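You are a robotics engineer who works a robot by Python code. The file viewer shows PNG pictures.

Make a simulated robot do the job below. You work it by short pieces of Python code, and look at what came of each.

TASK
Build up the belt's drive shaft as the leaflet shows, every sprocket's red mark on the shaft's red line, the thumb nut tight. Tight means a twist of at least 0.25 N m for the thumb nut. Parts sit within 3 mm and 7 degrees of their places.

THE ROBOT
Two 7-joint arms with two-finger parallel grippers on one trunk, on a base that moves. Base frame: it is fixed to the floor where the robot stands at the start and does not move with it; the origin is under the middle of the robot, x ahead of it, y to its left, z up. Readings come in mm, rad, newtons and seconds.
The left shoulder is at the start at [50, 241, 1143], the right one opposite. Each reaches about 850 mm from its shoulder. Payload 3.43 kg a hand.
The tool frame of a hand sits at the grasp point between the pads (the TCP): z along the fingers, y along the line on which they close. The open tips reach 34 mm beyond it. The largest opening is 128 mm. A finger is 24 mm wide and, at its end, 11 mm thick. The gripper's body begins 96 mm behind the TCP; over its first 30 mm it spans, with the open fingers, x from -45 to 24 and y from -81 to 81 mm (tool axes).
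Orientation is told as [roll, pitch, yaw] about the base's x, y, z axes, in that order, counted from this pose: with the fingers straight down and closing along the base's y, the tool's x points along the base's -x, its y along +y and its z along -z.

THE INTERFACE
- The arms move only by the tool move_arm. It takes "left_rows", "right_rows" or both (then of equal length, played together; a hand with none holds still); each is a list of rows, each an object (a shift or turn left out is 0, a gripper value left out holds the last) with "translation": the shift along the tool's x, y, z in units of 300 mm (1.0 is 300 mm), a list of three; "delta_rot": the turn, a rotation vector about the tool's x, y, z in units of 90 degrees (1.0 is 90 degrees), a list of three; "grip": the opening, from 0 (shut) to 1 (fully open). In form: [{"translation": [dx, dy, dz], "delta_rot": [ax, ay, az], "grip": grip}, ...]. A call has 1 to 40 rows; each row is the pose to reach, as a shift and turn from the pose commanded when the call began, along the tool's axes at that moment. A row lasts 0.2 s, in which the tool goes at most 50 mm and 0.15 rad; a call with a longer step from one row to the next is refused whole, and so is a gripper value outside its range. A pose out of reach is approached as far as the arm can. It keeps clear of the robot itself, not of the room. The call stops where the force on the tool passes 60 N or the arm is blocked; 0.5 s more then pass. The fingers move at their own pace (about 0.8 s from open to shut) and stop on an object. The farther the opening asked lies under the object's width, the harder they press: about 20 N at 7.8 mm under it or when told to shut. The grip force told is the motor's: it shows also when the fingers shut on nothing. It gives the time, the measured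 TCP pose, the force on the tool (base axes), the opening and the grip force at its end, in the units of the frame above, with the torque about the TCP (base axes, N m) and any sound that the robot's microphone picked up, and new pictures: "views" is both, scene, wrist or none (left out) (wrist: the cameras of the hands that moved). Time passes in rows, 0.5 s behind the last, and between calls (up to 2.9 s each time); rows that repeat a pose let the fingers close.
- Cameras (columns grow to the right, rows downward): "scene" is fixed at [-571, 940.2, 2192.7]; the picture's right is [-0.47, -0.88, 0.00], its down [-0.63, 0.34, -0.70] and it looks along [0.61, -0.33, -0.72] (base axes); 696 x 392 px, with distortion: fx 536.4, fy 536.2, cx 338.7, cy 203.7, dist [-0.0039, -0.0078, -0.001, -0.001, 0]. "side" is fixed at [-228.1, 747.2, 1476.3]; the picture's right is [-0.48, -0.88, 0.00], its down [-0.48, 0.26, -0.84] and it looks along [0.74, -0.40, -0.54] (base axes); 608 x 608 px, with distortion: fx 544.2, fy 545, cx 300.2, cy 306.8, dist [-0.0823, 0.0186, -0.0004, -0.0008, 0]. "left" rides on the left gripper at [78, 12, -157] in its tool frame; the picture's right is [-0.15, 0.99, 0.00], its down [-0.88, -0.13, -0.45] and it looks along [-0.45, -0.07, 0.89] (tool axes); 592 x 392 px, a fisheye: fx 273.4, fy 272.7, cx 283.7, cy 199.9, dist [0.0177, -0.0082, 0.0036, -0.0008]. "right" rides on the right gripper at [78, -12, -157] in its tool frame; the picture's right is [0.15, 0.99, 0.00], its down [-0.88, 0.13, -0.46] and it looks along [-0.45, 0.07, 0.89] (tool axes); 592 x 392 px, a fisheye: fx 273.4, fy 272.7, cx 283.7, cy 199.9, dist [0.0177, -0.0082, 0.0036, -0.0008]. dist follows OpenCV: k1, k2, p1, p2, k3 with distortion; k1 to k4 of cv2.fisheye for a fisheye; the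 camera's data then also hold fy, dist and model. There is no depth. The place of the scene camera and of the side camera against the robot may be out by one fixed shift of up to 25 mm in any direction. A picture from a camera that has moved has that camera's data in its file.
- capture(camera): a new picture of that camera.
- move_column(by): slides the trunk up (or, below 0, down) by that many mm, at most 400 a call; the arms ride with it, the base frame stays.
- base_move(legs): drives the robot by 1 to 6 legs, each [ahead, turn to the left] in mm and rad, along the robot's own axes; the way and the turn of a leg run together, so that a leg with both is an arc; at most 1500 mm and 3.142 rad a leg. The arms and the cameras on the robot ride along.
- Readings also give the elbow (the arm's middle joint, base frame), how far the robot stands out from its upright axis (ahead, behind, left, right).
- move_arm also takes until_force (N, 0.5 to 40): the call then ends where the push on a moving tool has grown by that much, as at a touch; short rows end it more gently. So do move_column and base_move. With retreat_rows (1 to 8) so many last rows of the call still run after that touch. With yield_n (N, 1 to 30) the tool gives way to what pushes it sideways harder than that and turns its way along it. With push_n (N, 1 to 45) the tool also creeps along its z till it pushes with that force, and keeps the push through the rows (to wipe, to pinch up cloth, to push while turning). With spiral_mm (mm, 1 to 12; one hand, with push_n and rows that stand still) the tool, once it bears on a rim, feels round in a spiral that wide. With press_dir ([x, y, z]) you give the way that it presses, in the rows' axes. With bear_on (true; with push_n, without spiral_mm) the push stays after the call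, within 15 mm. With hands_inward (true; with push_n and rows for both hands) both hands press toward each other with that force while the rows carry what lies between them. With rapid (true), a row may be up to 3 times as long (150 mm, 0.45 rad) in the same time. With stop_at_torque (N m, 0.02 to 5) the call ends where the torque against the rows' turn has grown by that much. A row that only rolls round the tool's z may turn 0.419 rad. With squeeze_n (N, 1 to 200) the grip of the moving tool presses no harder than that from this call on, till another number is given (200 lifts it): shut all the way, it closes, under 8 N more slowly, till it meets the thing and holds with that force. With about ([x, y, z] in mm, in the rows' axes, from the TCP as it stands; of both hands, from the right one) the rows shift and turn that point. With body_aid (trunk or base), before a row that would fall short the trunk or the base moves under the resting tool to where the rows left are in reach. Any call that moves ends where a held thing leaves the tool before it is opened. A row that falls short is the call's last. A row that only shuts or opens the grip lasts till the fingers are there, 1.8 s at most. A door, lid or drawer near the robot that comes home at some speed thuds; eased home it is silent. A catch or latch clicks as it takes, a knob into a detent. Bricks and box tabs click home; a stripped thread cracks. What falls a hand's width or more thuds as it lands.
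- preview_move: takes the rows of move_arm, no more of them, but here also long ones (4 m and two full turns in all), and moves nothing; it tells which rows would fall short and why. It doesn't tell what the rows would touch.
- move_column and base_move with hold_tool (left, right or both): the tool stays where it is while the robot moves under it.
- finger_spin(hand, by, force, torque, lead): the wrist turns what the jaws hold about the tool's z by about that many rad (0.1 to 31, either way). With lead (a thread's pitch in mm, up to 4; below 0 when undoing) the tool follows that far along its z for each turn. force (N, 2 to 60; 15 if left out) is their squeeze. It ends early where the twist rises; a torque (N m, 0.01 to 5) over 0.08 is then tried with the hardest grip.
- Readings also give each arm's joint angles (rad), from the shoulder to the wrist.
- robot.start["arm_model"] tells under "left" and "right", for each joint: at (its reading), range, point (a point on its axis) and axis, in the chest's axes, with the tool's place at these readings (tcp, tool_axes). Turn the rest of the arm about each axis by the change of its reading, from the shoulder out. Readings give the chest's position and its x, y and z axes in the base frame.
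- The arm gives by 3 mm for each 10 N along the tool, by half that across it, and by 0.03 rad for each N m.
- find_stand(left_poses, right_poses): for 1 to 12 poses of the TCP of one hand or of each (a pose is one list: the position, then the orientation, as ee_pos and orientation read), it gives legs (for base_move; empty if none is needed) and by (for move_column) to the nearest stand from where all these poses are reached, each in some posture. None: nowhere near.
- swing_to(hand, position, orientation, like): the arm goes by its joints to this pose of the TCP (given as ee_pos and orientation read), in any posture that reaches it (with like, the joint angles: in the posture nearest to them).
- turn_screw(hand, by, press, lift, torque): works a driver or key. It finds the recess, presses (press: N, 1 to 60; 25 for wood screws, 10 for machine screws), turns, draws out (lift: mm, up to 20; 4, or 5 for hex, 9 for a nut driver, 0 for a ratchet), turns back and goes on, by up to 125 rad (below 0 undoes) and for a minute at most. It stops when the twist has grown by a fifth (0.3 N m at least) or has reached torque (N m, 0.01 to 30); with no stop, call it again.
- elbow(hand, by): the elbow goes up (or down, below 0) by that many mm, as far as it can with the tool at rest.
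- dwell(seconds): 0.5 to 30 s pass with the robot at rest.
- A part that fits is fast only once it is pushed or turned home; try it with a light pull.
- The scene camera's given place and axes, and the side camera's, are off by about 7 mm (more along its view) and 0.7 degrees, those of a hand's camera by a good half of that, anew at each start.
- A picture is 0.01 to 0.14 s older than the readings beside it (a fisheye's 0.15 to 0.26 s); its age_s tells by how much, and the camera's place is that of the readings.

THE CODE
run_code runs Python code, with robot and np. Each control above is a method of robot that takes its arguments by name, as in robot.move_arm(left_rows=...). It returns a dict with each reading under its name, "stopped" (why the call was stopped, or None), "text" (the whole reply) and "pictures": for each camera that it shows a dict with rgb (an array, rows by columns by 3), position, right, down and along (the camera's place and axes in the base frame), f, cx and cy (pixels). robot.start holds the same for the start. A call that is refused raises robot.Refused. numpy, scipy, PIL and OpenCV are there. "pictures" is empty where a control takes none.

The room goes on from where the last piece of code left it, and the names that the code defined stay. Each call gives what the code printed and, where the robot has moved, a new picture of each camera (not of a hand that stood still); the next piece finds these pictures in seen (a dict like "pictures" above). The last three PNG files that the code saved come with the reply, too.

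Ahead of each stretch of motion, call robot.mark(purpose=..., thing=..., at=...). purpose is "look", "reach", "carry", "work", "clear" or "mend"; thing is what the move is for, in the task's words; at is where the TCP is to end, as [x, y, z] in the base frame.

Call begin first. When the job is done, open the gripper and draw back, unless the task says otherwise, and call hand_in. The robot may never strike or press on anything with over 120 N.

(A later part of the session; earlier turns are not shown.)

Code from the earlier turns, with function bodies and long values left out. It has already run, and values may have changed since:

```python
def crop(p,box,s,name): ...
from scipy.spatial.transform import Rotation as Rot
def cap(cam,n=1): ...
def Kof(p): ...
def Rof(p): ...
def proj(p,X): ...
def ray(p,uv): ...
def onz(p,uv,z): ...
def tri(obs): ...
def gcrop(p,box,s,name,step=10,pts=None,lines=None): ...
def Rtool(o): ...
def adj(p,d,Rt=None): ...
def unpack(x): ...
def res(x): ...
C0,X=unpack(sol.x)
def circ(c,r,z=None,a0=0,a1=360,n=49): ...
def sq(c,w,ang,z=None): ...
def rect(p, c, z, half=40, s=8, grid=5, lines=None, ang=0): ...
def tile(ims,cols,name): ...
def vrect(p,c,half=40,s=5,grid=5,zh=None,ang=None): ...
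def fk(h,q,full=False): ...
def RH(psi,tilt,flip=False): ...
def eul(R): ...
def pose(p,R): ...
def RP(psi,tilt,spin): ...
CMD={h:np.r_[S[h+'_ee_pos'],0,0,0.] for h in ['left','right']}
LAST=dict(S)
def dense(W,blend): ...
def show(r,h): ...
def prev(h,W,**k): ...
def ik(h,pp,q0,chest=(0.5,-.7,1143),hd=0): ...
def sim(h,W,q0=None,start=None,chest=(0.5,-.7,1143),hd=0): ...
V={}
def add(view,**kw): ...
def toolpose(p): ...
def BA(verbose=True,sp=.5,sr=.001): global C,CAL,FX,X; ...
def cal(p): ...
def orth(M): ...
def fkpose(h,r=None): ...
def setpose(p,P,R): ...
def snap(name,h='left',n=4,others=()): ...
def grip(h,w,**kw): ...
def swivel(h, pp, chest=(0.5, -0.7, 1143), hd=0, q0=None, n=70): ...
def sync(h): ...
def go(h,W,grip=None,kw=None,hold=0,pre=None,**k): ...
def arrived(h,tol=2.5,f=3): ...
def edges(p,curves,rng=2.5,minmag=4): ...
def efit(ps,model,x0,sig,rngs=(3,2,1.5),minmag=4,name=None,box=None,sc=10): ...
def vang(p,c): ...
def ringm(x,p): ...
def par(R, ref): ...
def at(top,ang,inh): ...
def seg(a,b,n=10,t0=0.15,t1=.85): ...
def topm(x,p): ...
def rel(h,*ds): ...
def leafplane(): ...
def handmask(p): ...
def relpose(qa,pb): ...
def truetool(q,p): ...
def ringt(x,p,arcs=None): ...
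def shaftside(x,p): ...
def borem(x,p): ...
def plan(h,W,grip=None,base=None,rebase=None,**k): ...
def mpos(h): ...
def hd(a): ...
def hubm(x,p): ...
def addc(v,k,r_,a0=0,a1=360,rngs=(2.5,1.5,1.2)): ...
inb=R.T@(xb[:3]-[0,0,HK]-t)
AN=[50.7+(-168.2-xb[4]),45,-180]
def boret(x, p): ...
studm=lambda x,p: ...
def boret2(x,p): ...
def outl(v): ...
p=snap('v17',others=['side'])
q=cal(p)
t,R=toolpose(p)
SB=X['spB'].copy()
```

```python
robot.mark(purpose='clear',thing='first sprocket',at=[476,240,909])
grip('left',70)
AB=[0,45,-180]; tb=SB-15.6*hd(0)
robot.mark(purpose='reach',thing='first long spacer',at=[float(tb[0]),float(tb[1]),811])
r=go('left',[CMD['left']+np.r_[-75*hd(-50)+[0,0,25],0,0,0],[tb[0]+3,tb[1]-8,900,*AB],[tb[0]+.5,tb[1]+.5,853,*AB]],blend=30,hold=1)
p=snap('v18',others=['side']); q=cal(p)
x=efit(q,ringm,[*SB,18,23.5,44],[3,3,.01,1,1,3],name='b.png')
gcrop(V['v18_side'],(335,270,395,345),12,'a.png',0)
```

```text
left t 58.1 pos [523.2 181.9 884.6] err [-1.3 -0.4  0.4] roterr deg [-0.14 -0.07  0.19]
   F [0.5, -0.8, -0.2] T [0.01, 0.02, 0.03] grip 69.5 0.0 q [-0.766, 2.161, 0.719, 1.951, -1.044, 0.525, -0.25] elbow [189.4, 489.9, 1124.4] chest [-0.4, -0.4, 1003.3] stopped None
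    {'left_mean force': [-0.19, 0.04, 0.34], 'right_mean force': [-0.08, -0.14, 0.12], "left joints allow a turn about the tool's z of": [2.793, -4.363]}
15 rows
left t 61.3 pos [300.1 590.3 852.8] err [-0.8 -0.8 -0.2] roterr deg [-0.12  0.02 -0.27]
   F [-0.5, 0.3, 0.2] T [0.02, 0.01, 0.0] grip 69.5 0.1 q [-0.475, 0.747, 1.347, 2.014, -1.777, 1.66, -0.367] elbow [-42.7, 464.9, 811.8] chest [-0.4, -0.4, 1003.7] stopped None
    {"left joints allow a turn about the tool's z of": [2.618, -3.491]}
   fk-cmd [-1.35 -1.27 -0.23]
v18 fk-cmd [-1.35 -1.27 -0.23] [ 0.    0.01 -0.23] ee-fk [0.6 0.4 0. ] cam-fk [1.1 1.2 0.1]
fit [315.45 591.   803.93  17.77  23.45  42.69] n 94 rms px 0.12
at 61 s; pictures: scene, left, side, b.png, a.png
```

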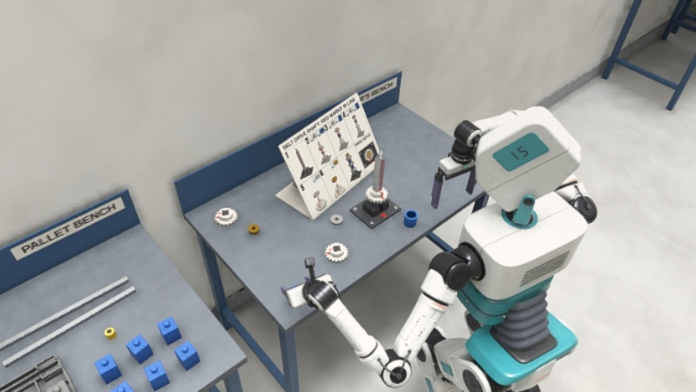

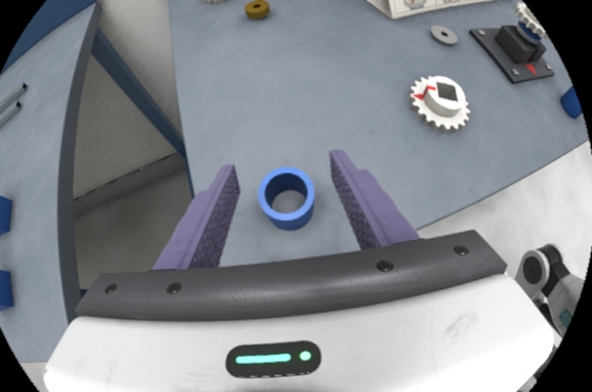

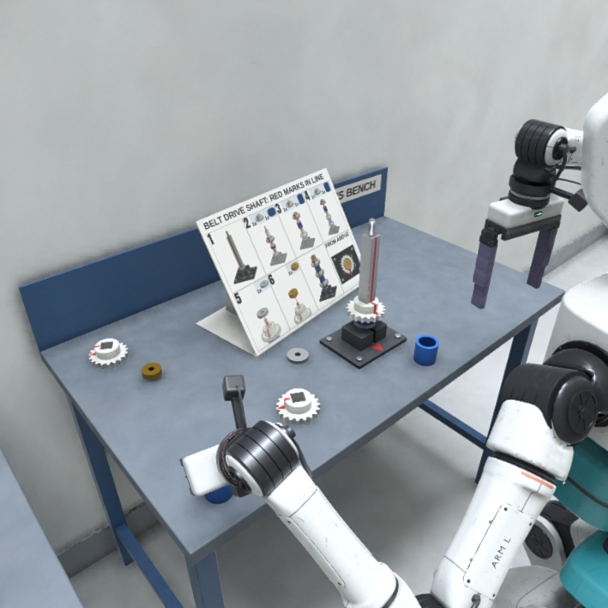

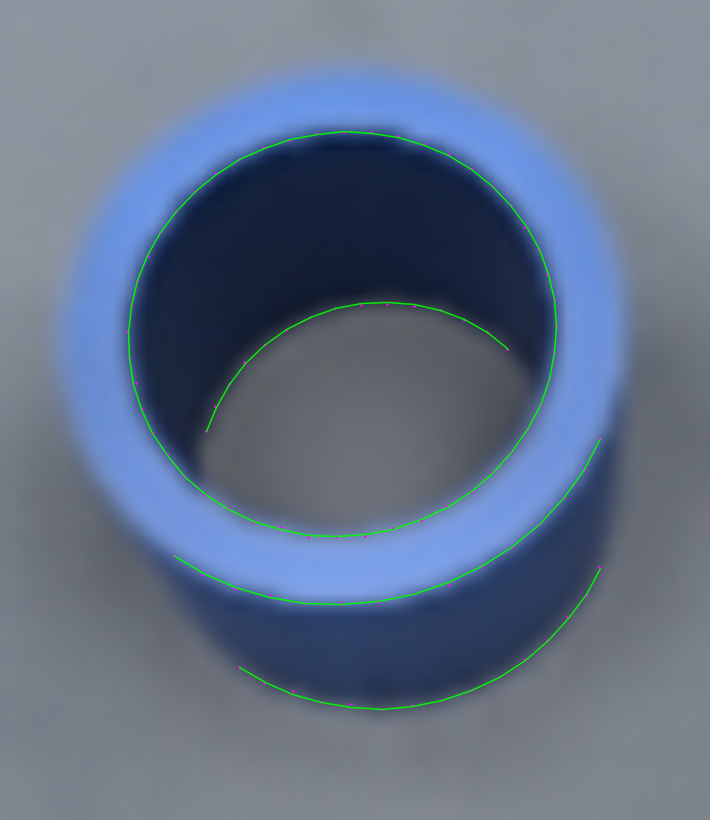

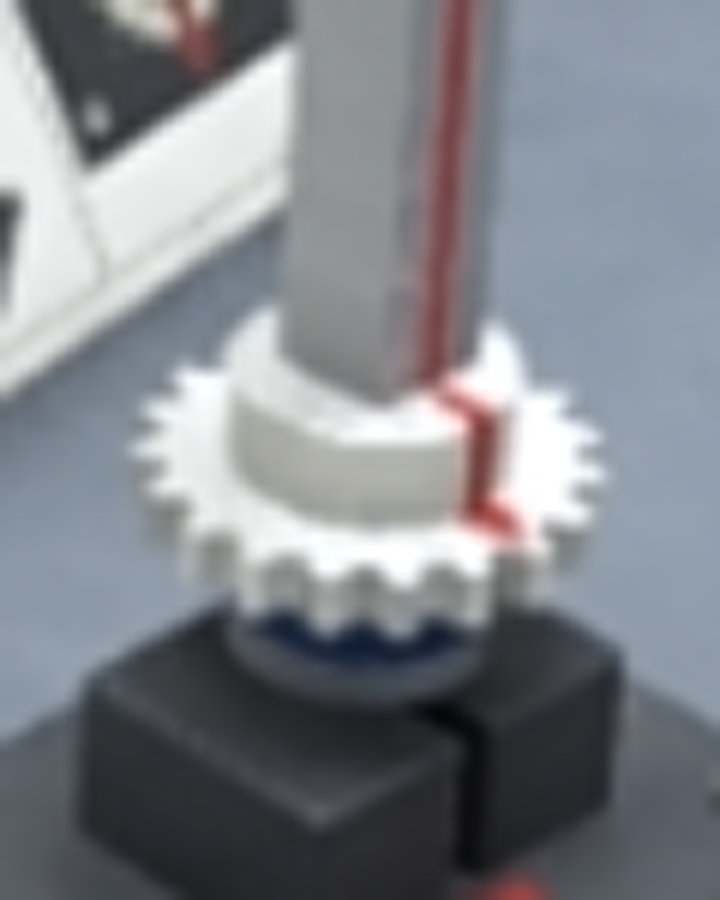

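```python
off=fkpose('left')[0]-CMD['left'][:3]
tb=x[:3]-off-15.6*hd(0)+[0,.4,0]
r=go('left',[[tb[0],tb[1],812,*AB]],step=14)
assert arrived('left',3.5)
grip('left',0)
assert 42<LAST['left_grip_width']<48
p=snap('v19'); q=cal(p); t,R=toolpose(p)
x4=efit(q,ringm,[*x[:3],18,23.5,43],[3,3,.01,1,1,3])
HB=x4[5]; inb=R.T@(x4[:3]-[0,0,HB]-t); print(inb)
SH=np.array([534.6,169.9]); AN=[-50,45,-180]
robot.mark(purpose='carry',thing='first long spacer',at=[524,181,918])
r=go('left',[CMD['left']+[0,0,70,0,0,0],at([490,250,1070],[-40,45,-180],inb),at([*SH,1058],AN,inb)],blend=[45,45],hold=1)
p=snap('v20',others=['side'])
tile([gcrop(V[v],(230,130,340,240),7,None) for v in ['v19','v20']],2,'a.png')
```

```text
5 rows
left t 62.8 pos [300.  592.7 811.5] err [-1.2  0.  -0.5] roterr deg [ 0.04  0.19 -0.05]
   F [0.1, -0.3, 0.0] T [0.01, 0.01, -0.02] grip 69.5 0.0 q [-0.483, 0.658, 1.281, 2.005, -1.827, 1.581, -0.447] elbow [-54.4, 445.7, 794.6] chest [-0.4, -0.4, 1003.7] stopped None
    {"left joints allow a turn about the tool's z of": [2.618, -3.491]}
   fk-cmd [-0.88 -1.01 -0.48]
left t 64.0 pos [300.2 592.5 811.7] err [-1.  -0.2 -0.3] roterr deg [0.04 0.14 0.07]
   F [-1.0, -0.1, -0.5] T [0.01, 0.0, -0.01] grip 45.9 20.3 q [-0.485, 0.658, 1.279, 2.009, -1.831, 1.58, -0.442] elbow [-54.4, 445.7, 794.6] chest [-0.4, -0.4, 1003.7] stopped None
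    {'left_mean force': [-0.21, -0.07, 0.08], 'right_mean force': [-0.01, 0.22, -0.04], "left joints allow a turn about the tool's z of": [2.618, -3.491]}
v19 fk-cmd [-0.81 -1.45 -0.91] [0.09 0.14 0.01] ee-fk [-0.2  1.3  0.6] cam-fk [ 0.7  1.8 -0.1]
fit [316.44 591.05 803.93  17.95  23.67  43.83] n 94 rms px 0.11
[-24.58856119   0.26197996  47.46834828]
17 rows
left t 67.8 pos [ 523.5  181.  1109.4] err [-0.9 -1.5  0.4] roterr deg [-0.18 -0.2  -0.13]
   F [-0.1, 0.2, 0.0] T [0.02, 0.04, 0.03] grip 45.9 20.0 q [-0.656, 2.262, 1.169, 1.562, -0.845, 1.134, -0.222] elbow [181.4, 467.2, 1164.1] chest [-0.3, -0.3, 1003.7] stopped None
    {"left joints allow a turn about the tool's z of": [2.967, -3.665]}
   fk-cmd [-0.51 -1.07 -0.5 ]
v20 fk-cmd [-0.51 -1.07 -0.5 ] [-0.07 -0.09 -0.04] ee-fk [-0.4 -0.4  1. ] cam-fk [ 1.5 -0.3  0.7]
at 68 s; pictures: scene, left, side, a.png
```

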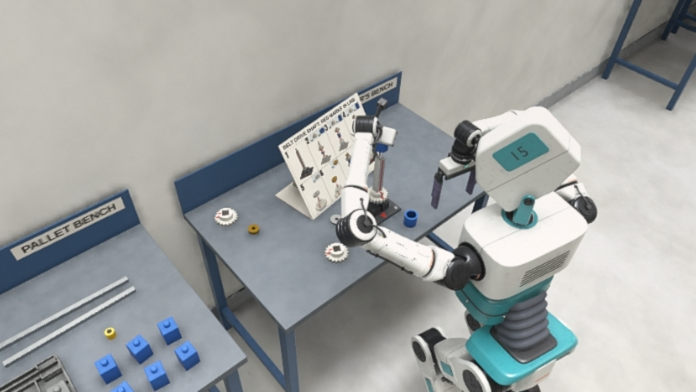

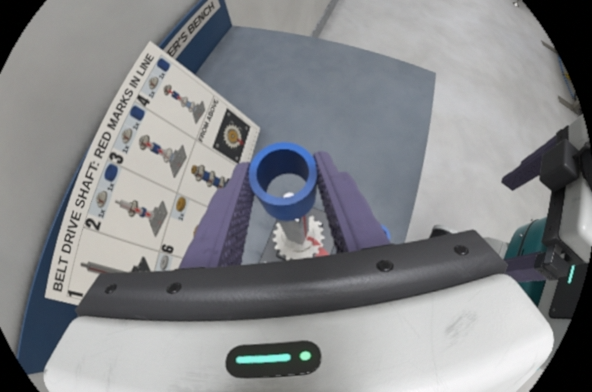

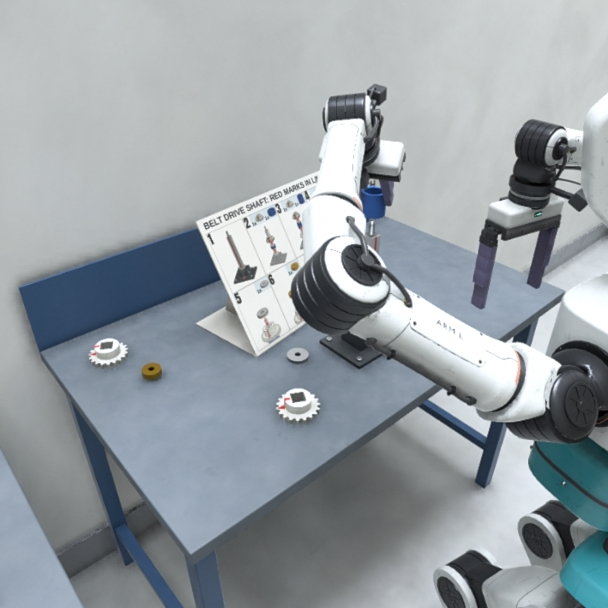

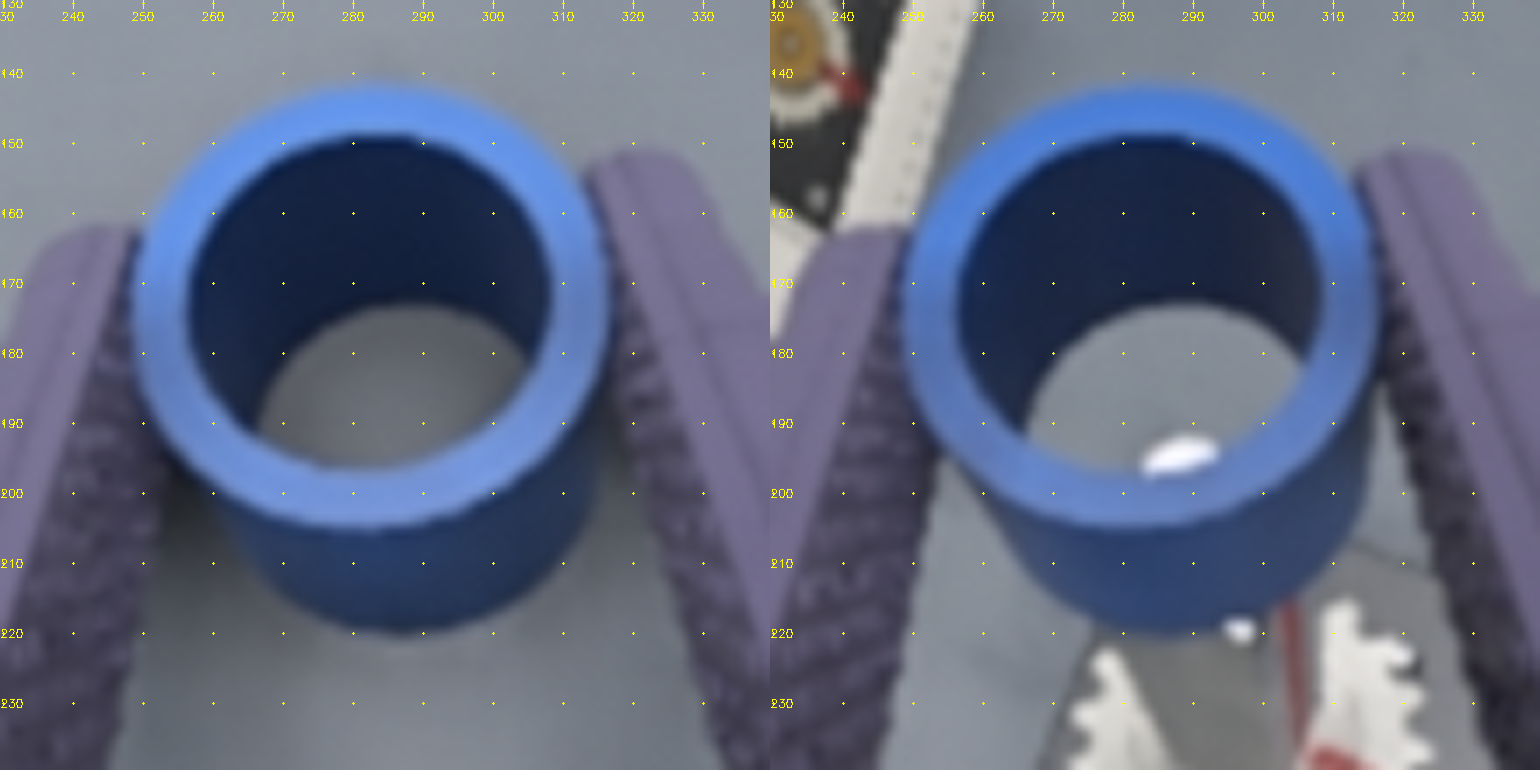

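```python
AX=np.array([533.8,169.2])
def where(v,inb,ref='v7'):
    q=relpose(C[ref],V[v]); t,R=truetool(q,V[v]); b=t+R@inb
    print(v,'bottom',b.round(2),'rot',np.degrees(Rot.from_matrix(R@RP(*V[v]['cmd'][3:]).T).as_rotvec()).round(2)); return q,b
q,b=where('v20',inb)
d=np.r_[AX,1019.5]-b
r=go('left',rel('left',d),step=12,hold=1)
p=snap('v21'); q,b=where('v21',inb)
xs=efit(q,studm,[534,168.8,1046,5],[3,3,.01,1],rngs=(2,1.3,1))
gcrop(p,(245,140,325,220),11,'a.png',0,lines=[proj(q,sq(b,21.6,11.8,1015.3)),proj(q,circ(b,5,1046)),proj(q,circ(b,18))])
```

```text
204 med 0.0995028755324654 sd [0.2178 0.2651 0.1284 0.0005 0.0005 0.0004]
v20 bottom [ 534.08  169.25 1057.83] rot [-0.04  0.29  0.05]
6 rows
left t 69.3 pos [ 524.5  182.7 1070.6] err [ 0.4  0.3 -0. ] roterr deg [-0.14 -0.06  0.02]
   F [-0.8, -0.3, -0.7] T [0.01, 0.02, -0.02] grip 45.9 19.7 q [-0.698, 2.204, 1.152, 1.667, -0.904, 1.058, -0.202] elbow [181.6, 481.8, 1151.4] chest [-0.4, -0.4, 1003.5] stopped None
    {"left joints allow a turn about the tool's z of": [2.967, -3.665]}
   fk-cmd [-0.94 -0.08 -0.36]
v21 fk-cmd [-0.94 -0.08 -0.36] [-0.01 -0.08  0.02] ee-fk [1.3 0.4 0.3] cam-fk [ 0.6 -0.7 -0.6]
204 med 0.04312841014663604 sd [0.142  0.1799 0.089  0.0003 0.0004 0.0003]
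v21 bottom [ 533.77  170.09 1018.51] rot [-0.18 -0.02 -0.01]
fit [ 533.53  169.27 1046.      5.28] n 30 rms px 0.26
at 69 s; pictures: scene, left, side, a.png
```

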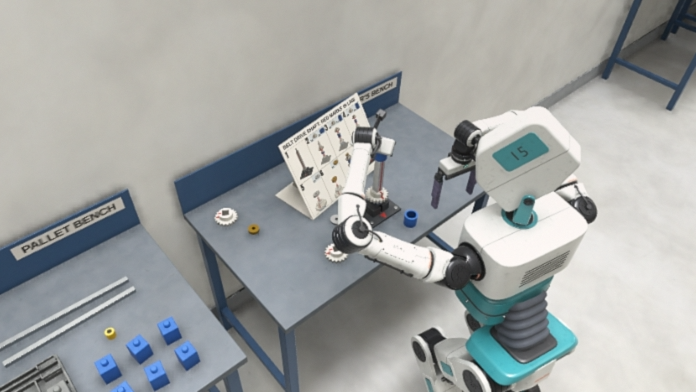

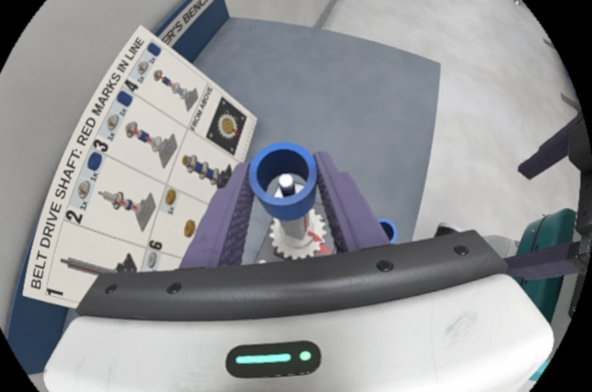

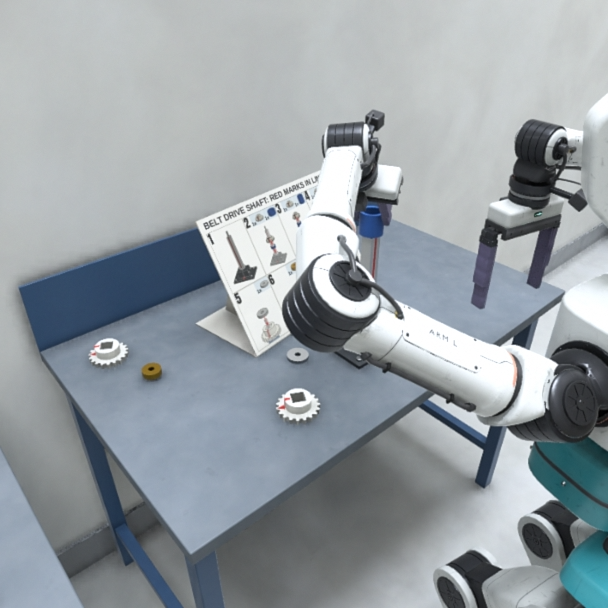

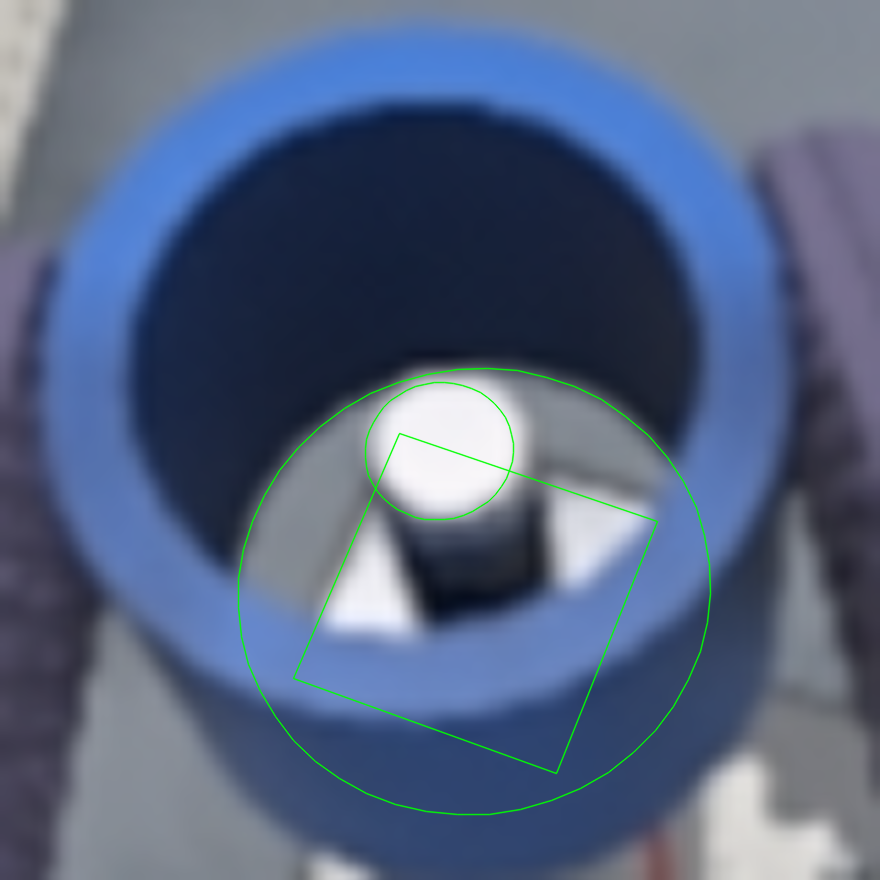

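```python
def insert(h,dxy,depth,slow=7.5,force=5,dang=(0,0,0),inb=None):
    c0=CMD[h].copy(); Rc=RP(*c0[3:]); an=c0[3:]+np.array(dang); Rn=RP(*an)
    sh=np.zeros(3) if inb is None else (Rc-Rn)@inb
    zs=[.3,.9]
    while zs[-1]<min(slow,depth): zs.append(min(depth,zs[-1]+1.5))
    rem=depth-zs[-1]
    if rem>12:
        n=int(np.ceil((rem-7)/5.2)); n=min(n,37-len(zs)); zs+=list(np.linspace(zs[-1],depth-7,n+1)[1:])+[depth-4,depth-2,depth]
    elif rem>0: zs+=list(np.linspace(zs[-1],depth,int(np.ceil(rem/2))+1)[1:])
    rv=[float(v) for v in Rot.from_matrix(Rc.T@Rn).as_rotvec()/(np.pi/2)]
    rows=[dict(translation=[float(v) for v in Rc.T@(sh+[dxy[0],dxy[1],-z])/300],delta_rot=rv) for z in zs]
    t=robot.preview_move(**{h+'_rows':rows})['text']
    if 'every row is in reach' not in t: raise RuntimeError(t)
    z0=fkpose(h)[0][2]
    r=robot.move_arm(**{h+'_rows':rows},until_force=force); LAST.update(r)
    CMD[h]=np.r_[c0[:3]+sh+[dxy[0],dxy[1],-depth],an]
    if r['stopped']: CMD[h][2]=c0[2]+fkpose(h)[0][2]-z0
    print(len(rows),'rows; went',(z0-fkpose(h)[0][2]).round(1)); show(r,h); return r
r=insert('left',[-.1,-.85],156)
p=snap('v22'); t,R=toolpose(p); print(t+R@inb)
gcrop(p,(200,100,380,260),5,'a.png',0)
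```

```text
38 rows; went 151.4
left t 77.5 pos [524.2 181.9 919.1] err [ 0.2  0.3 -0.1] roterr deg [-0.09 -0.13  0.1 ]
   F [-0.3, -0.5, 1.4] T [0.0, 0.03, 0.03] grip 45.9 19.9 q [-0.859, 2.094, 0.96, 1.925, -1.122, 0.705, -0.178] elbow [184.7, 501.4, 1104.9] chest [-0.4, -0.4, 1003.1] stopped stopped in row 38 (left hand): the force on the tool changed by as much as was asked; the commanded pose now lies on the row's line, as far along as the tool got
    {"left joints allow a turn about the tool's z of": [2.793, -4.189], 'stopped in row 38 (left hand)': "the force on the tool changed by as much as was asked; the commanded pose now lies on the row's line, as far along as the tool got"}
v22 fk-cmd [-0.79 -0.38 -0.36] [-0.06 -0.09  0.01] ee-fk [1.  0.7 0.3] cam-fk [ 1.2  1.5 -0.5]
[533.51042413 168.55915483 867.90028986]
at 78 s; pictures: scene, left, side, a.png
```

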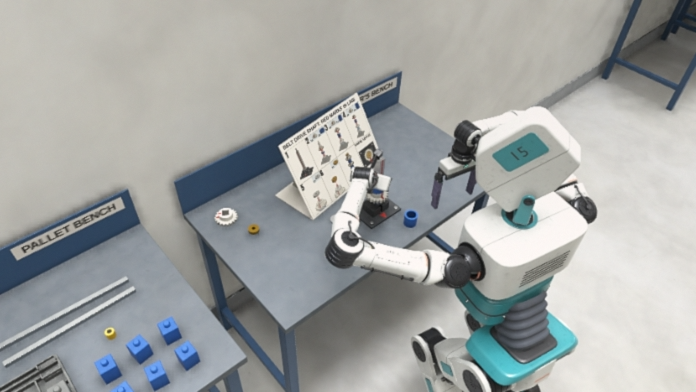

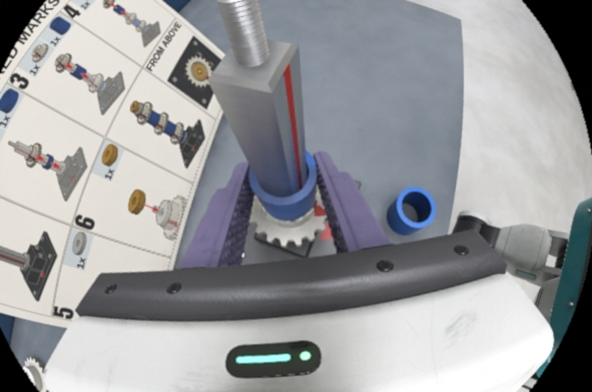

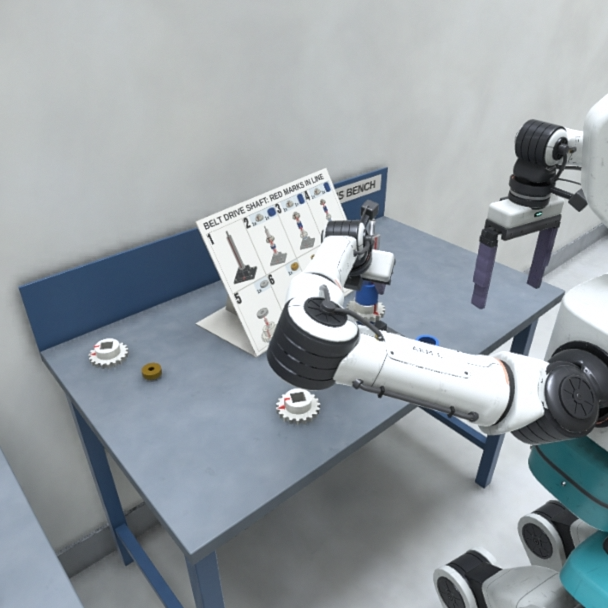

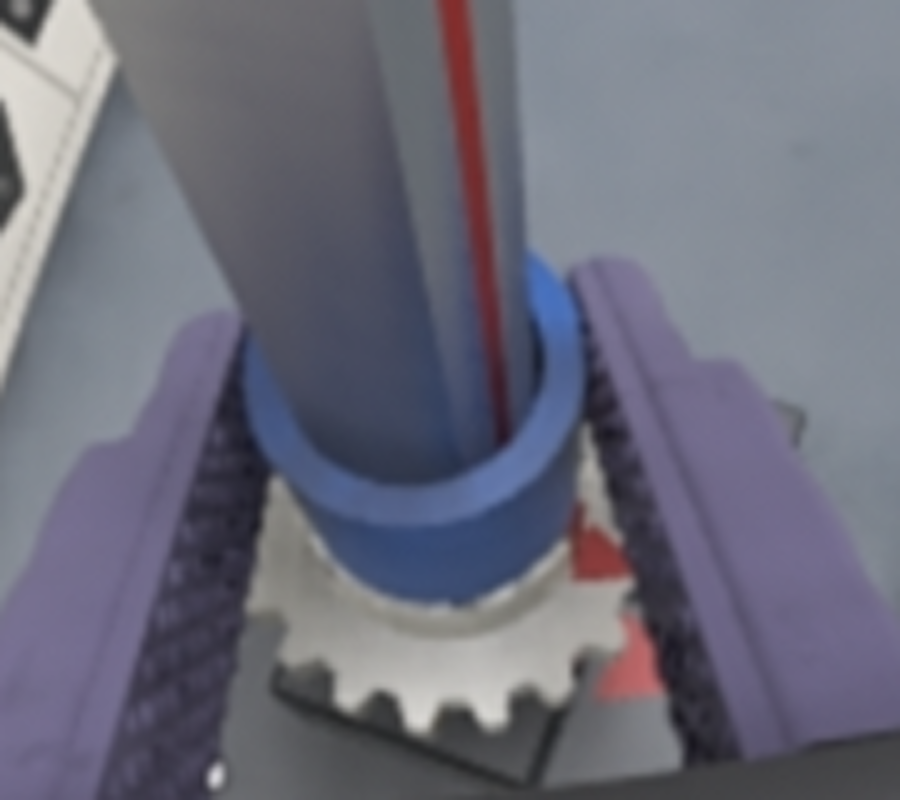

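```python
q=cal(V['v18']); xk=efit(q,borem,[*X['k1'],25,74.5],[3,3,.01,2,5])
K1=X['k1'].copy()
ch=(0,0,1003)
Wc=CMD['left']+np.r_[-120*hd(-50)+[-10,0,25],0,0,0]
def simq(h,W,q0,start,chest,hd_=0):
    q=np.array(q0,float); c=np.array(start,float)
    for w in W:
        w=np.array(w,float)
        for t in np.linspace(0,1,15)[1:]: q=ik(h,c+(w-c)*t,q,chest,hd_)
        c=w
    return q
qa=simq('left',[Wc],LAST['left_joint angles'],CMD['left'],ch); print(Wc,qa.round(2))
PK=[K1[0],K1[1],850,-45,0,-180]
qb=simq('left',[PK],qa,Wc,ch); print(qb.round(2))
qr=qb.copy(); qr[0]+=np.pi; qr[1]=np.pi-qr[1]; qr[2]-=np.pi
o,m=swivel('left',PK,ch,0,qr,n=30)
for qq,mm in list(zip(o,m))[::4]:
    T=np.array([fk('left',qa+(qq-qa)*t)[0]+ch for t in np.linspace(0,1,11)]); Ln=Wc[:3]+(np.array(PK[:3])-Wc[:3])*np.linspace(0,1,11)[:,None]
    print(qq.round(2),mm.min().round(2),(fk('left',qq,True)[2][3]+ch).round(),'dev',np.linalg.norm(T-Ln,axis=1).max().round(),'minz',T[:,2].min().round(),'shaft',np.linalg.norm(T[:,:2]-AX,axis=1).min().round())
```

```text
fit [417.91 393.79 789.32  24.65  73.9 ] n 40 rms px 0.11
[ 436.88838981  273.48550476  944.18620771  -50.           45.         -180.        ] [-0.64  1.64  0.98  2.09 -1.13  1.08 -0.29]
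[-0.75  1.96  0.83  1.81 -1.29  1.54 -0.27]
[ 2.46 -0.21 -3.87  1.81  0.69  1.01 -1.72] -1.31 [ 254.  189. 1232.] dev 482.0 minz 681.0 shaft 142.0
[ 2.59 -0.04 -3.68  1.81  0.4   0.9  -1.5 ] -1.12 [ 228.  238. 1258.] dev 448.0 minz 697.0 shaft 142.0
[ 2.68  0.13 -3.53  1.81  0.08  0.85 -1.24] -0.96 [ 204.  289. 1268.] dev 407.0 minz 716.0 shaft 138.0
[ 2.74  0.31 -3.38  1.81 -0.24  0.87 -0.98] -0.82 [ 184.  341. 1265.] dev 359.0 minz 738.0 shaft 122.0
[ 2.77  0.51 -3.23  1.81 -0.55  0.95 -0.73] -0.66 [ 166.  395. 1247.] dev 301.0 minz 763.0 shaft 118.0
[ 2.77  0.74 -3.05  1.81 -0.83  1.1  -0.53] -0.48 [ 152.  448. 1211.] dev 232.0 minz 790.0 shaft 111.0
[ 2.7   0.96 -2.8   1.81 -1.07  1.29 -0.38] -0.24 [ 146.  491. 1160.] dev 158.0 minz 813.0 shaft 113.0
[ 2.52  1.13 -2.49  1.81 -1.23  1.47 -0.3 ] 0.08 [ 147.  516. 1110.] dev 97.0 minz 827.0 shaft 142.0
[ 2.19  1.24 -2.05  1.81 -1.36  1.63 -0.25] 0.38 [ 152.  528. 1064.] dev 54.0 minz 835.0 shaft 142.0
[ 1.89  1.26 -1.69  1.81 -1.43  1.73 -0.23] 0.28 [ 157.  531. 1036.] dev 39.0 minz 838.0 shaft 142.0
[ 1.59  1.26 -1.33  1.81 -1.5   1.82 -0.22] 0.19 [ 163.  530. 1010.] dev 42.0 minz 840.0 shaft 142.0
[ 1.31  1.22 -0.98  1.81 -1.58  1.93 -0.22] 0.08 [171. 526. 982.] dev 50.0 minz 840.0 shaft 142.0
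[ 1.05  1.12 -0.63  1.81 -1.69  2.07 -0.23] -0.06 [184. 515. 945.] dev 64.0 minz 839.0 shaft 142.0
[ 0.88  0.95 -0.32  1.81 -1.87  2.26 -0.28] -0.26 [205. 489. 899.] dev 85.0 minz 834.0 shaft 142.0
[ 0.81  0.74 -0.1   1.81 -2.13  2.46 -0.41] -0.46 [231. 448. 859.] dev 114.0 minz 825.0 shaft 142.0
at 78 s; pictures: none, as the robot has not moved
```

```python
like=[1.95,1.25,-1.76,1.81,-1.42,1.75,-0.23]
PK=[float(K1[0]),float(K1[1]),870.,-45,0,-180]
q1=simq('left',[PK],like,PK,ch)
sim('left',[[480,290,1110,20,0,-180],[534,169,1106,72,0,-180],[534,169,960,72,0,-180]],q1,np.array(PK)+[0,0,140,0,0,0],(0,0,1143))
robot.mark(purpose='clear',thing='first long spacer',at=[float(v) for v in Wc[:3]])
grip('left',70)
r=go('left',[Wc])
robot.mark(purpose='reach',thing='second sprocket',at=[PK[0],PK[1],808])
r=robot.swing_to(hand='left',position=PK[:3],orientation=[float(v) for v in eul(RP(*PK[3:]))],like=[float(v) for v in q1])
LAST.update(r); CMD['left']=np.array(PK,float); show(r,'left')
p=snap('v23',others=['side']); q=cal(p)
xk=efit(q,borem,[*K1,25,74.5],[3,3,.01,2,5],name='b.png')
```

```text
[ 480.  290. 1110.   20.    0. -180.] [ 2.11  0.82 -1.72  1.48 -1.23  1.85  1.03] [ 245.  455. 1256.]
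[ 534.  169. 1106.   72.    0. -180.] [ 2.08  0.43 -1.79  1.19 -1.14  1.75  2.  ] [ 305.  353. 1281.]
[ 534.  169.  960.   72.    0. -180.] [ 1.88  0.51 -1.89  1.4  -1.28  1.46  2.09] [ 318.  377. 1222.]
left t 78.3 pos [524.1 182.  918.9] err [ 0.1  0.4 -0.3] roterr deg [-0.14 -0.06  0.02]
   F [-0.5, -0.7, 0.0] T [0.04, 0.0, -0.04] grip 70.0 0.1 q [-0.857, 2.093, 0.958, 1.925, -1.122, 0.705, -0.178] elbow [184.7, 501.4, 1104.9] chest [-0.4, -0.4, 1003.2] stopped None
    {'left_mean force': [0.05, -0.22, 0.2], 'right_mean force': [-0.02, 0.04, 0.2], "left joints allow a turn about the tool's z of": [2.793, -4.189]}
5 rows
left t 79.8 pos [435.  272.8 943.9] err [-1.9 -0.7 -0.3] roterr deg [-0.1  -0.29  0.05]
   F [-0.4, 0.1, 0.2] T [0.01, 0.02, 0.0] grip 70.0 0.2 q [-0.6, 1.635, 0.944, 2.105, -1.134, 1.073, -0.291] elbow [80.4, 549.7, 1028.1] chest [-0.3, -0.5, 1003.2] stopped None
    {"left joints allow a turn about the tool's z of": [2.618, -3.316]}
   fk-cmd [-1.77 -2.05 -1.12]
left t 85.1 pos [419.5 392.8 869.6] err [-0.1  0.3 -0.4] roterr deg [ 0.12  0.04 -0.18]
   F [0.4, 0.0, 0.9] T [0.02, 0.04, 0.0] grip 70.0 0.0 q [-0.483, 2.105, 0.496, 1.789, -1.122, 1.429, -0.346] elbow [141.3, 503.7, 1139.7] chest [-0.7, 0.1, 1000.8] stopped None
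v23 fk-cmd [-0.46 -0.13 -0.48] [ 0.07  0.03 -0.12] ee-fk [0.4 0.4 0.1] cam-fk [ 0.4  0.7 -0.3]
fit [419.57 393.07 789.32  25.1   74.8 ] n 40 rms px 0.09
at 85 s; pictures: scene, left, side, b.png
```

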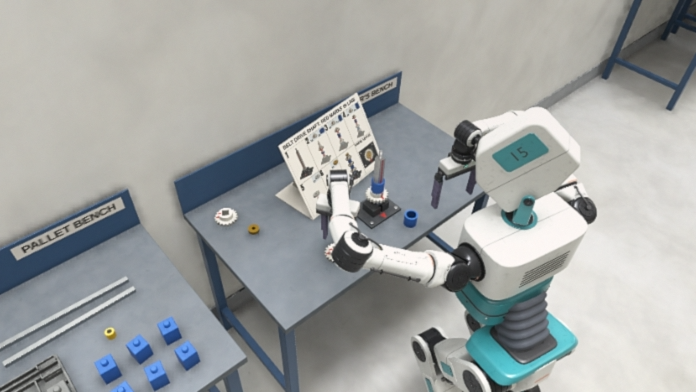

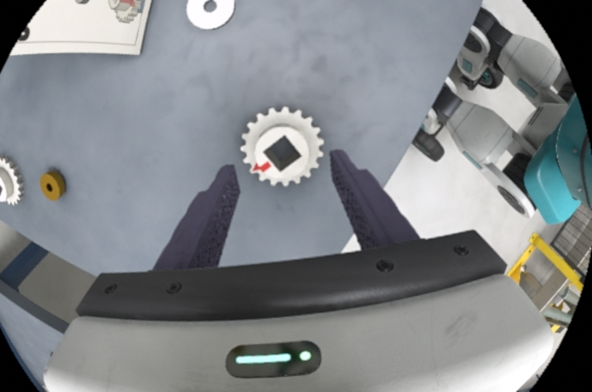

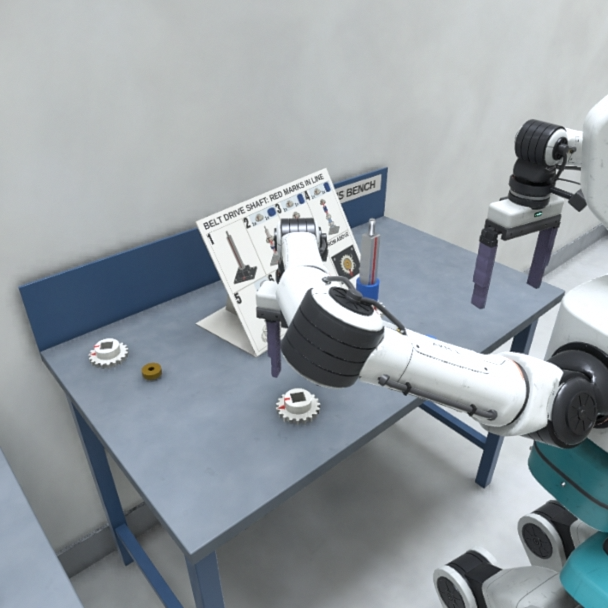

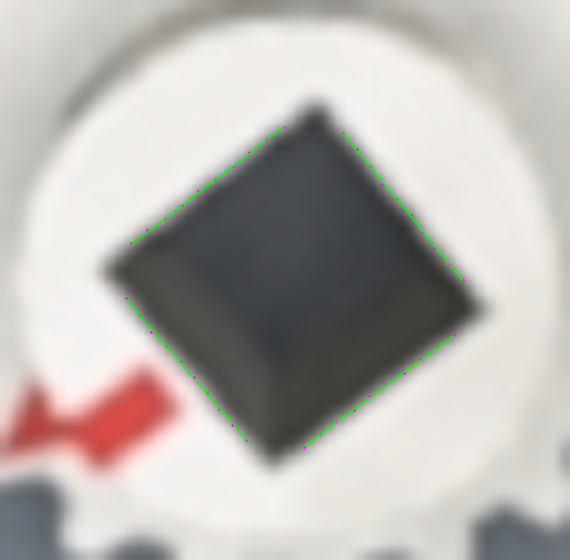

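```python
print(q1); print(r['text'])
prev('left',[[419.6,392.7,808,-45,0,-180],[419.6,392.7,900,-45,0,-180],[480,290,1110,20,0,-180],[534,169,1106,72,0,-180],[534,169,960,72,0,-180]],blend=1)
prev('left',[[480,290,960,20,0,-180],[534,169,960,72,0,-180]],blend=1)
```

```text
[ 1.977889    1.24913674 -1.73466722  1.79141302 -1.39647425  1.75999104 -0.23711506]
time: 85.1
left_ee_pos: [419.5, 392.8, 869.6]
left_orientation: [-0.001, -0.002, 2.353]
left_force: [0.4, 0.0, 0.9]
left_wrist_torque: [0.02, 0.04, 0.0]
left_grip_width: 70.0
left_finger_force: 0.0
left_joint angles: [-0.483, 2.105, 0.496, 1.789, -1.122, 1.429, -0.346]
left_elbow: [141.3, 503.7, 1139.7]
right_ee_pos: [301.2, 38.5, 998.4]
right_orientation: [0.0, 0.0, 0.0]
right_force: [0.5, 0.8, -0.5]
right_wrist_torque: [-0.01, 0.05, 0.02]
right_grip_width: 127.9
right_finger_force: 0.1
right_joint angles: [2.075, 0.099, -1.316, 1.658, -1.028, 1.798, -1.454]
right_elbow: [318.5, -251.0, 1157.9]
trunk travel left (down, up): [-175.0, 226.0]
robot x, y, heading: [3.1, 0.1, 0.004]
stands out: [488.0, 280.0, 575.0, 307.0]
chest position: [-0.7, 0.1, 1000.8]
chest axes: [[1.0, 0.0, -0.0001], [0.0, 1.0, 0.0001], [0.0001, -0.0001, 1.0]]
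9 left hand would fall short: row 5, 6, 7, 8, 9 (row 5: joint 2, 6 at its end (1 is at the shoulder); short by 10.0 mm and 0.052 rad; another posture of the arm reaches the last pose; with body_aid the robot looks for a place from which the rows are in reach)
7 left hand would fall short: row 7 (row 7: joint 1, 2 at its end (1 is at the shoulder); short by 42.0 mm and 0.279 rad; another posture of the arm reaches the last pose; with body_aid the robot looks for a place from which the rows are in reach)
at 85 s; pictures: scene, side
```

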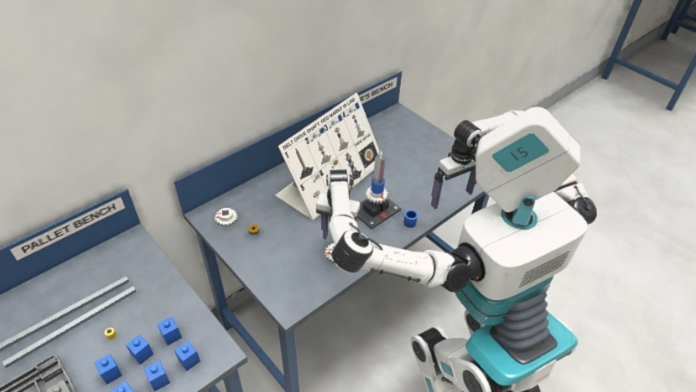

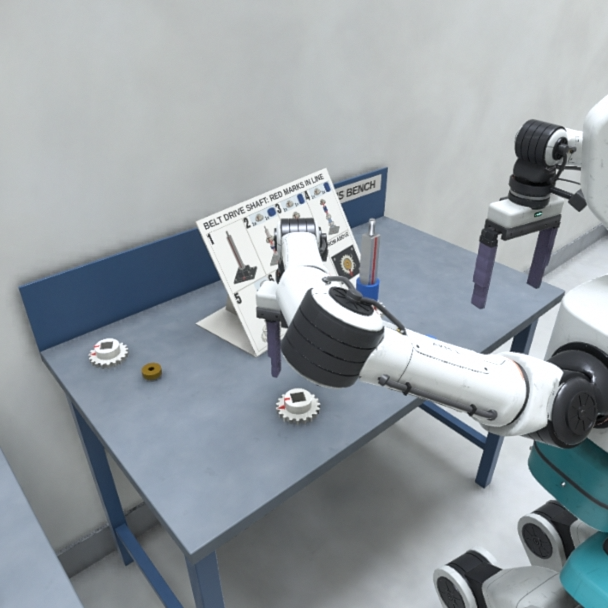

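```python
qq=simq('left',[[419.6,392.7,995,97,0,-180]],LAST['left_joint angles'],CMD['left'],ch); print(qq.round(2))
sim('left',[[534,169,1106,72,0,-180],[534,169,960,72,0,-180],[534,169,1100,72,0,-180],[422,91,1000,0,0,-180],[422,91,818,-20,0,-180],[422,91,1000,0,0,-180],[534,169,1120,0,0,-180]],qq,[548,174,1135,72,0,-180],(0,0,1143),-25.5)
robot.mark(purpose='reach',thing='second sprocket',at=[419.9,393,808.5])
r=go('left',[[419.9,393.0,808.5,-45,0,-180]],step=16)
assert arrived('left',3.5)
p=snap('v24'); xk=efit(cal(p),borem,[*K1,25,74.5],[3,3,.01,2,5])
grip('left',0)
p=snap('v25'); xk=efit(cal(p),borem,[*K1,25,74.5],[3,3,.01,2,5])
tile([gcrop(V[v],(220,110,350,240),6,None) for v in ['v24','v25']],2,'a.png')
```

```text
[-0.21  2.49  0.19  1.57 -0.68  1.48  1.85]
[ 534.  169. 1106.   72.    0. -180.] [-0.19  2.47  0.17  1.69 -0.7   1.39  1.91] [ 290.  340. 1380.]
[ 534.  169.  960.   72.    0. -180.] [-0.4   2.4   0.07  1.89 -0.88  1.    2.02] [ 336.  337. 1347.]
[ 534.  169. 1100.   72.    0. -180.] [-0.19  2.47  0.16  1.7  -0.71  1.38  1.91] [ 291.  341. 1379.]
[ 422.   91. 1000.    0.    0. -180.] [-0.33  2.35  0.43  2.22 -0.96  1.14  1.26] [ 322.  351. 1350.]
[ 422.   91.  818.  -20.    0. -180.] [-0.87  2.47  0.32  2.22 -1.51  0.67  1.27] [ 411.  280. 1288.]
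[ 422.   91. 1000.    0.    0. -180.] [-0.32  2.36  0.42  2.22 -0.95  1.14  1.26] [ 321.  350. 1351.]
[ 534.  169. 1120.    0.    0. -180.] [-0.26  2.29  0.42  1.66 -0.87  1.57  0.79] [ 311.  370. 1343.]
6 rows
left t 86.6 pos [419.7 394.3 809.2] err [-0.2  1.3  0.7] roterr deg [ 0.04  0.12 -0.18]
   F [0.9, 0.0, 0.4] T [0.01, -0.02, -0.02] grip 70.0 0.2 q [-0.588, 2.084, 0.443, 1.836, -1.201, 1.278, -0.321] elbow [153.5, 507.6, 1124.7] chest [-0.8, 0.1, 1000.8] stopped None
    {"left joints allow a turn about the tool's z of": [2.618, -3.665]}
   fk-cmd [-1.36  0.26 -1.35]
v24 fk-cmd [-1.36  0.26 -1.35] [-0.03  0.16 -0.16] ee-fk [1.2 1.  2.1] cam-fk [0.4 0.2 1.3]
fit [419.72 392.32 789.32  24.83  74.63] n 40 rms px 0.1
left t 87.8 pos [419.5 393.2 807.9] err [-0.4  0.2 -0.6] roterr deg [ 0.04  0.12 -0.07]
   F [-0.1, -1.1, -0.7] T [0.0, -0.03, -0.04] grip 48.6 20.1 q [-0.59, 2.087, 0.443, 1.833, -1.199, 1.278, -0.321] elbow [153.5, 507.6, 1124.7] chest [-0.8, 0.1, 1000.8] stopped None
    {'left_mean force': [-0.41, -0.15, 0.09], 'right_mean force': [0.24, -0.11, -0.22], "left joints allow a turn about the tool's z of": [2.618, -3.665]}
v25 fk-cmd [-0.97  0.53 -1.35] [ 0.03  0.25 -0.07] ee-fk [ 0.6 -0.3  0.7] cam-fk [ 0.1 -0.3  0.8]
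fit [419.35 392.69 789.32  25.21  74.79] n 40 rms px 0.09
at 88 s; pictures: scene, left, side, a.png
```

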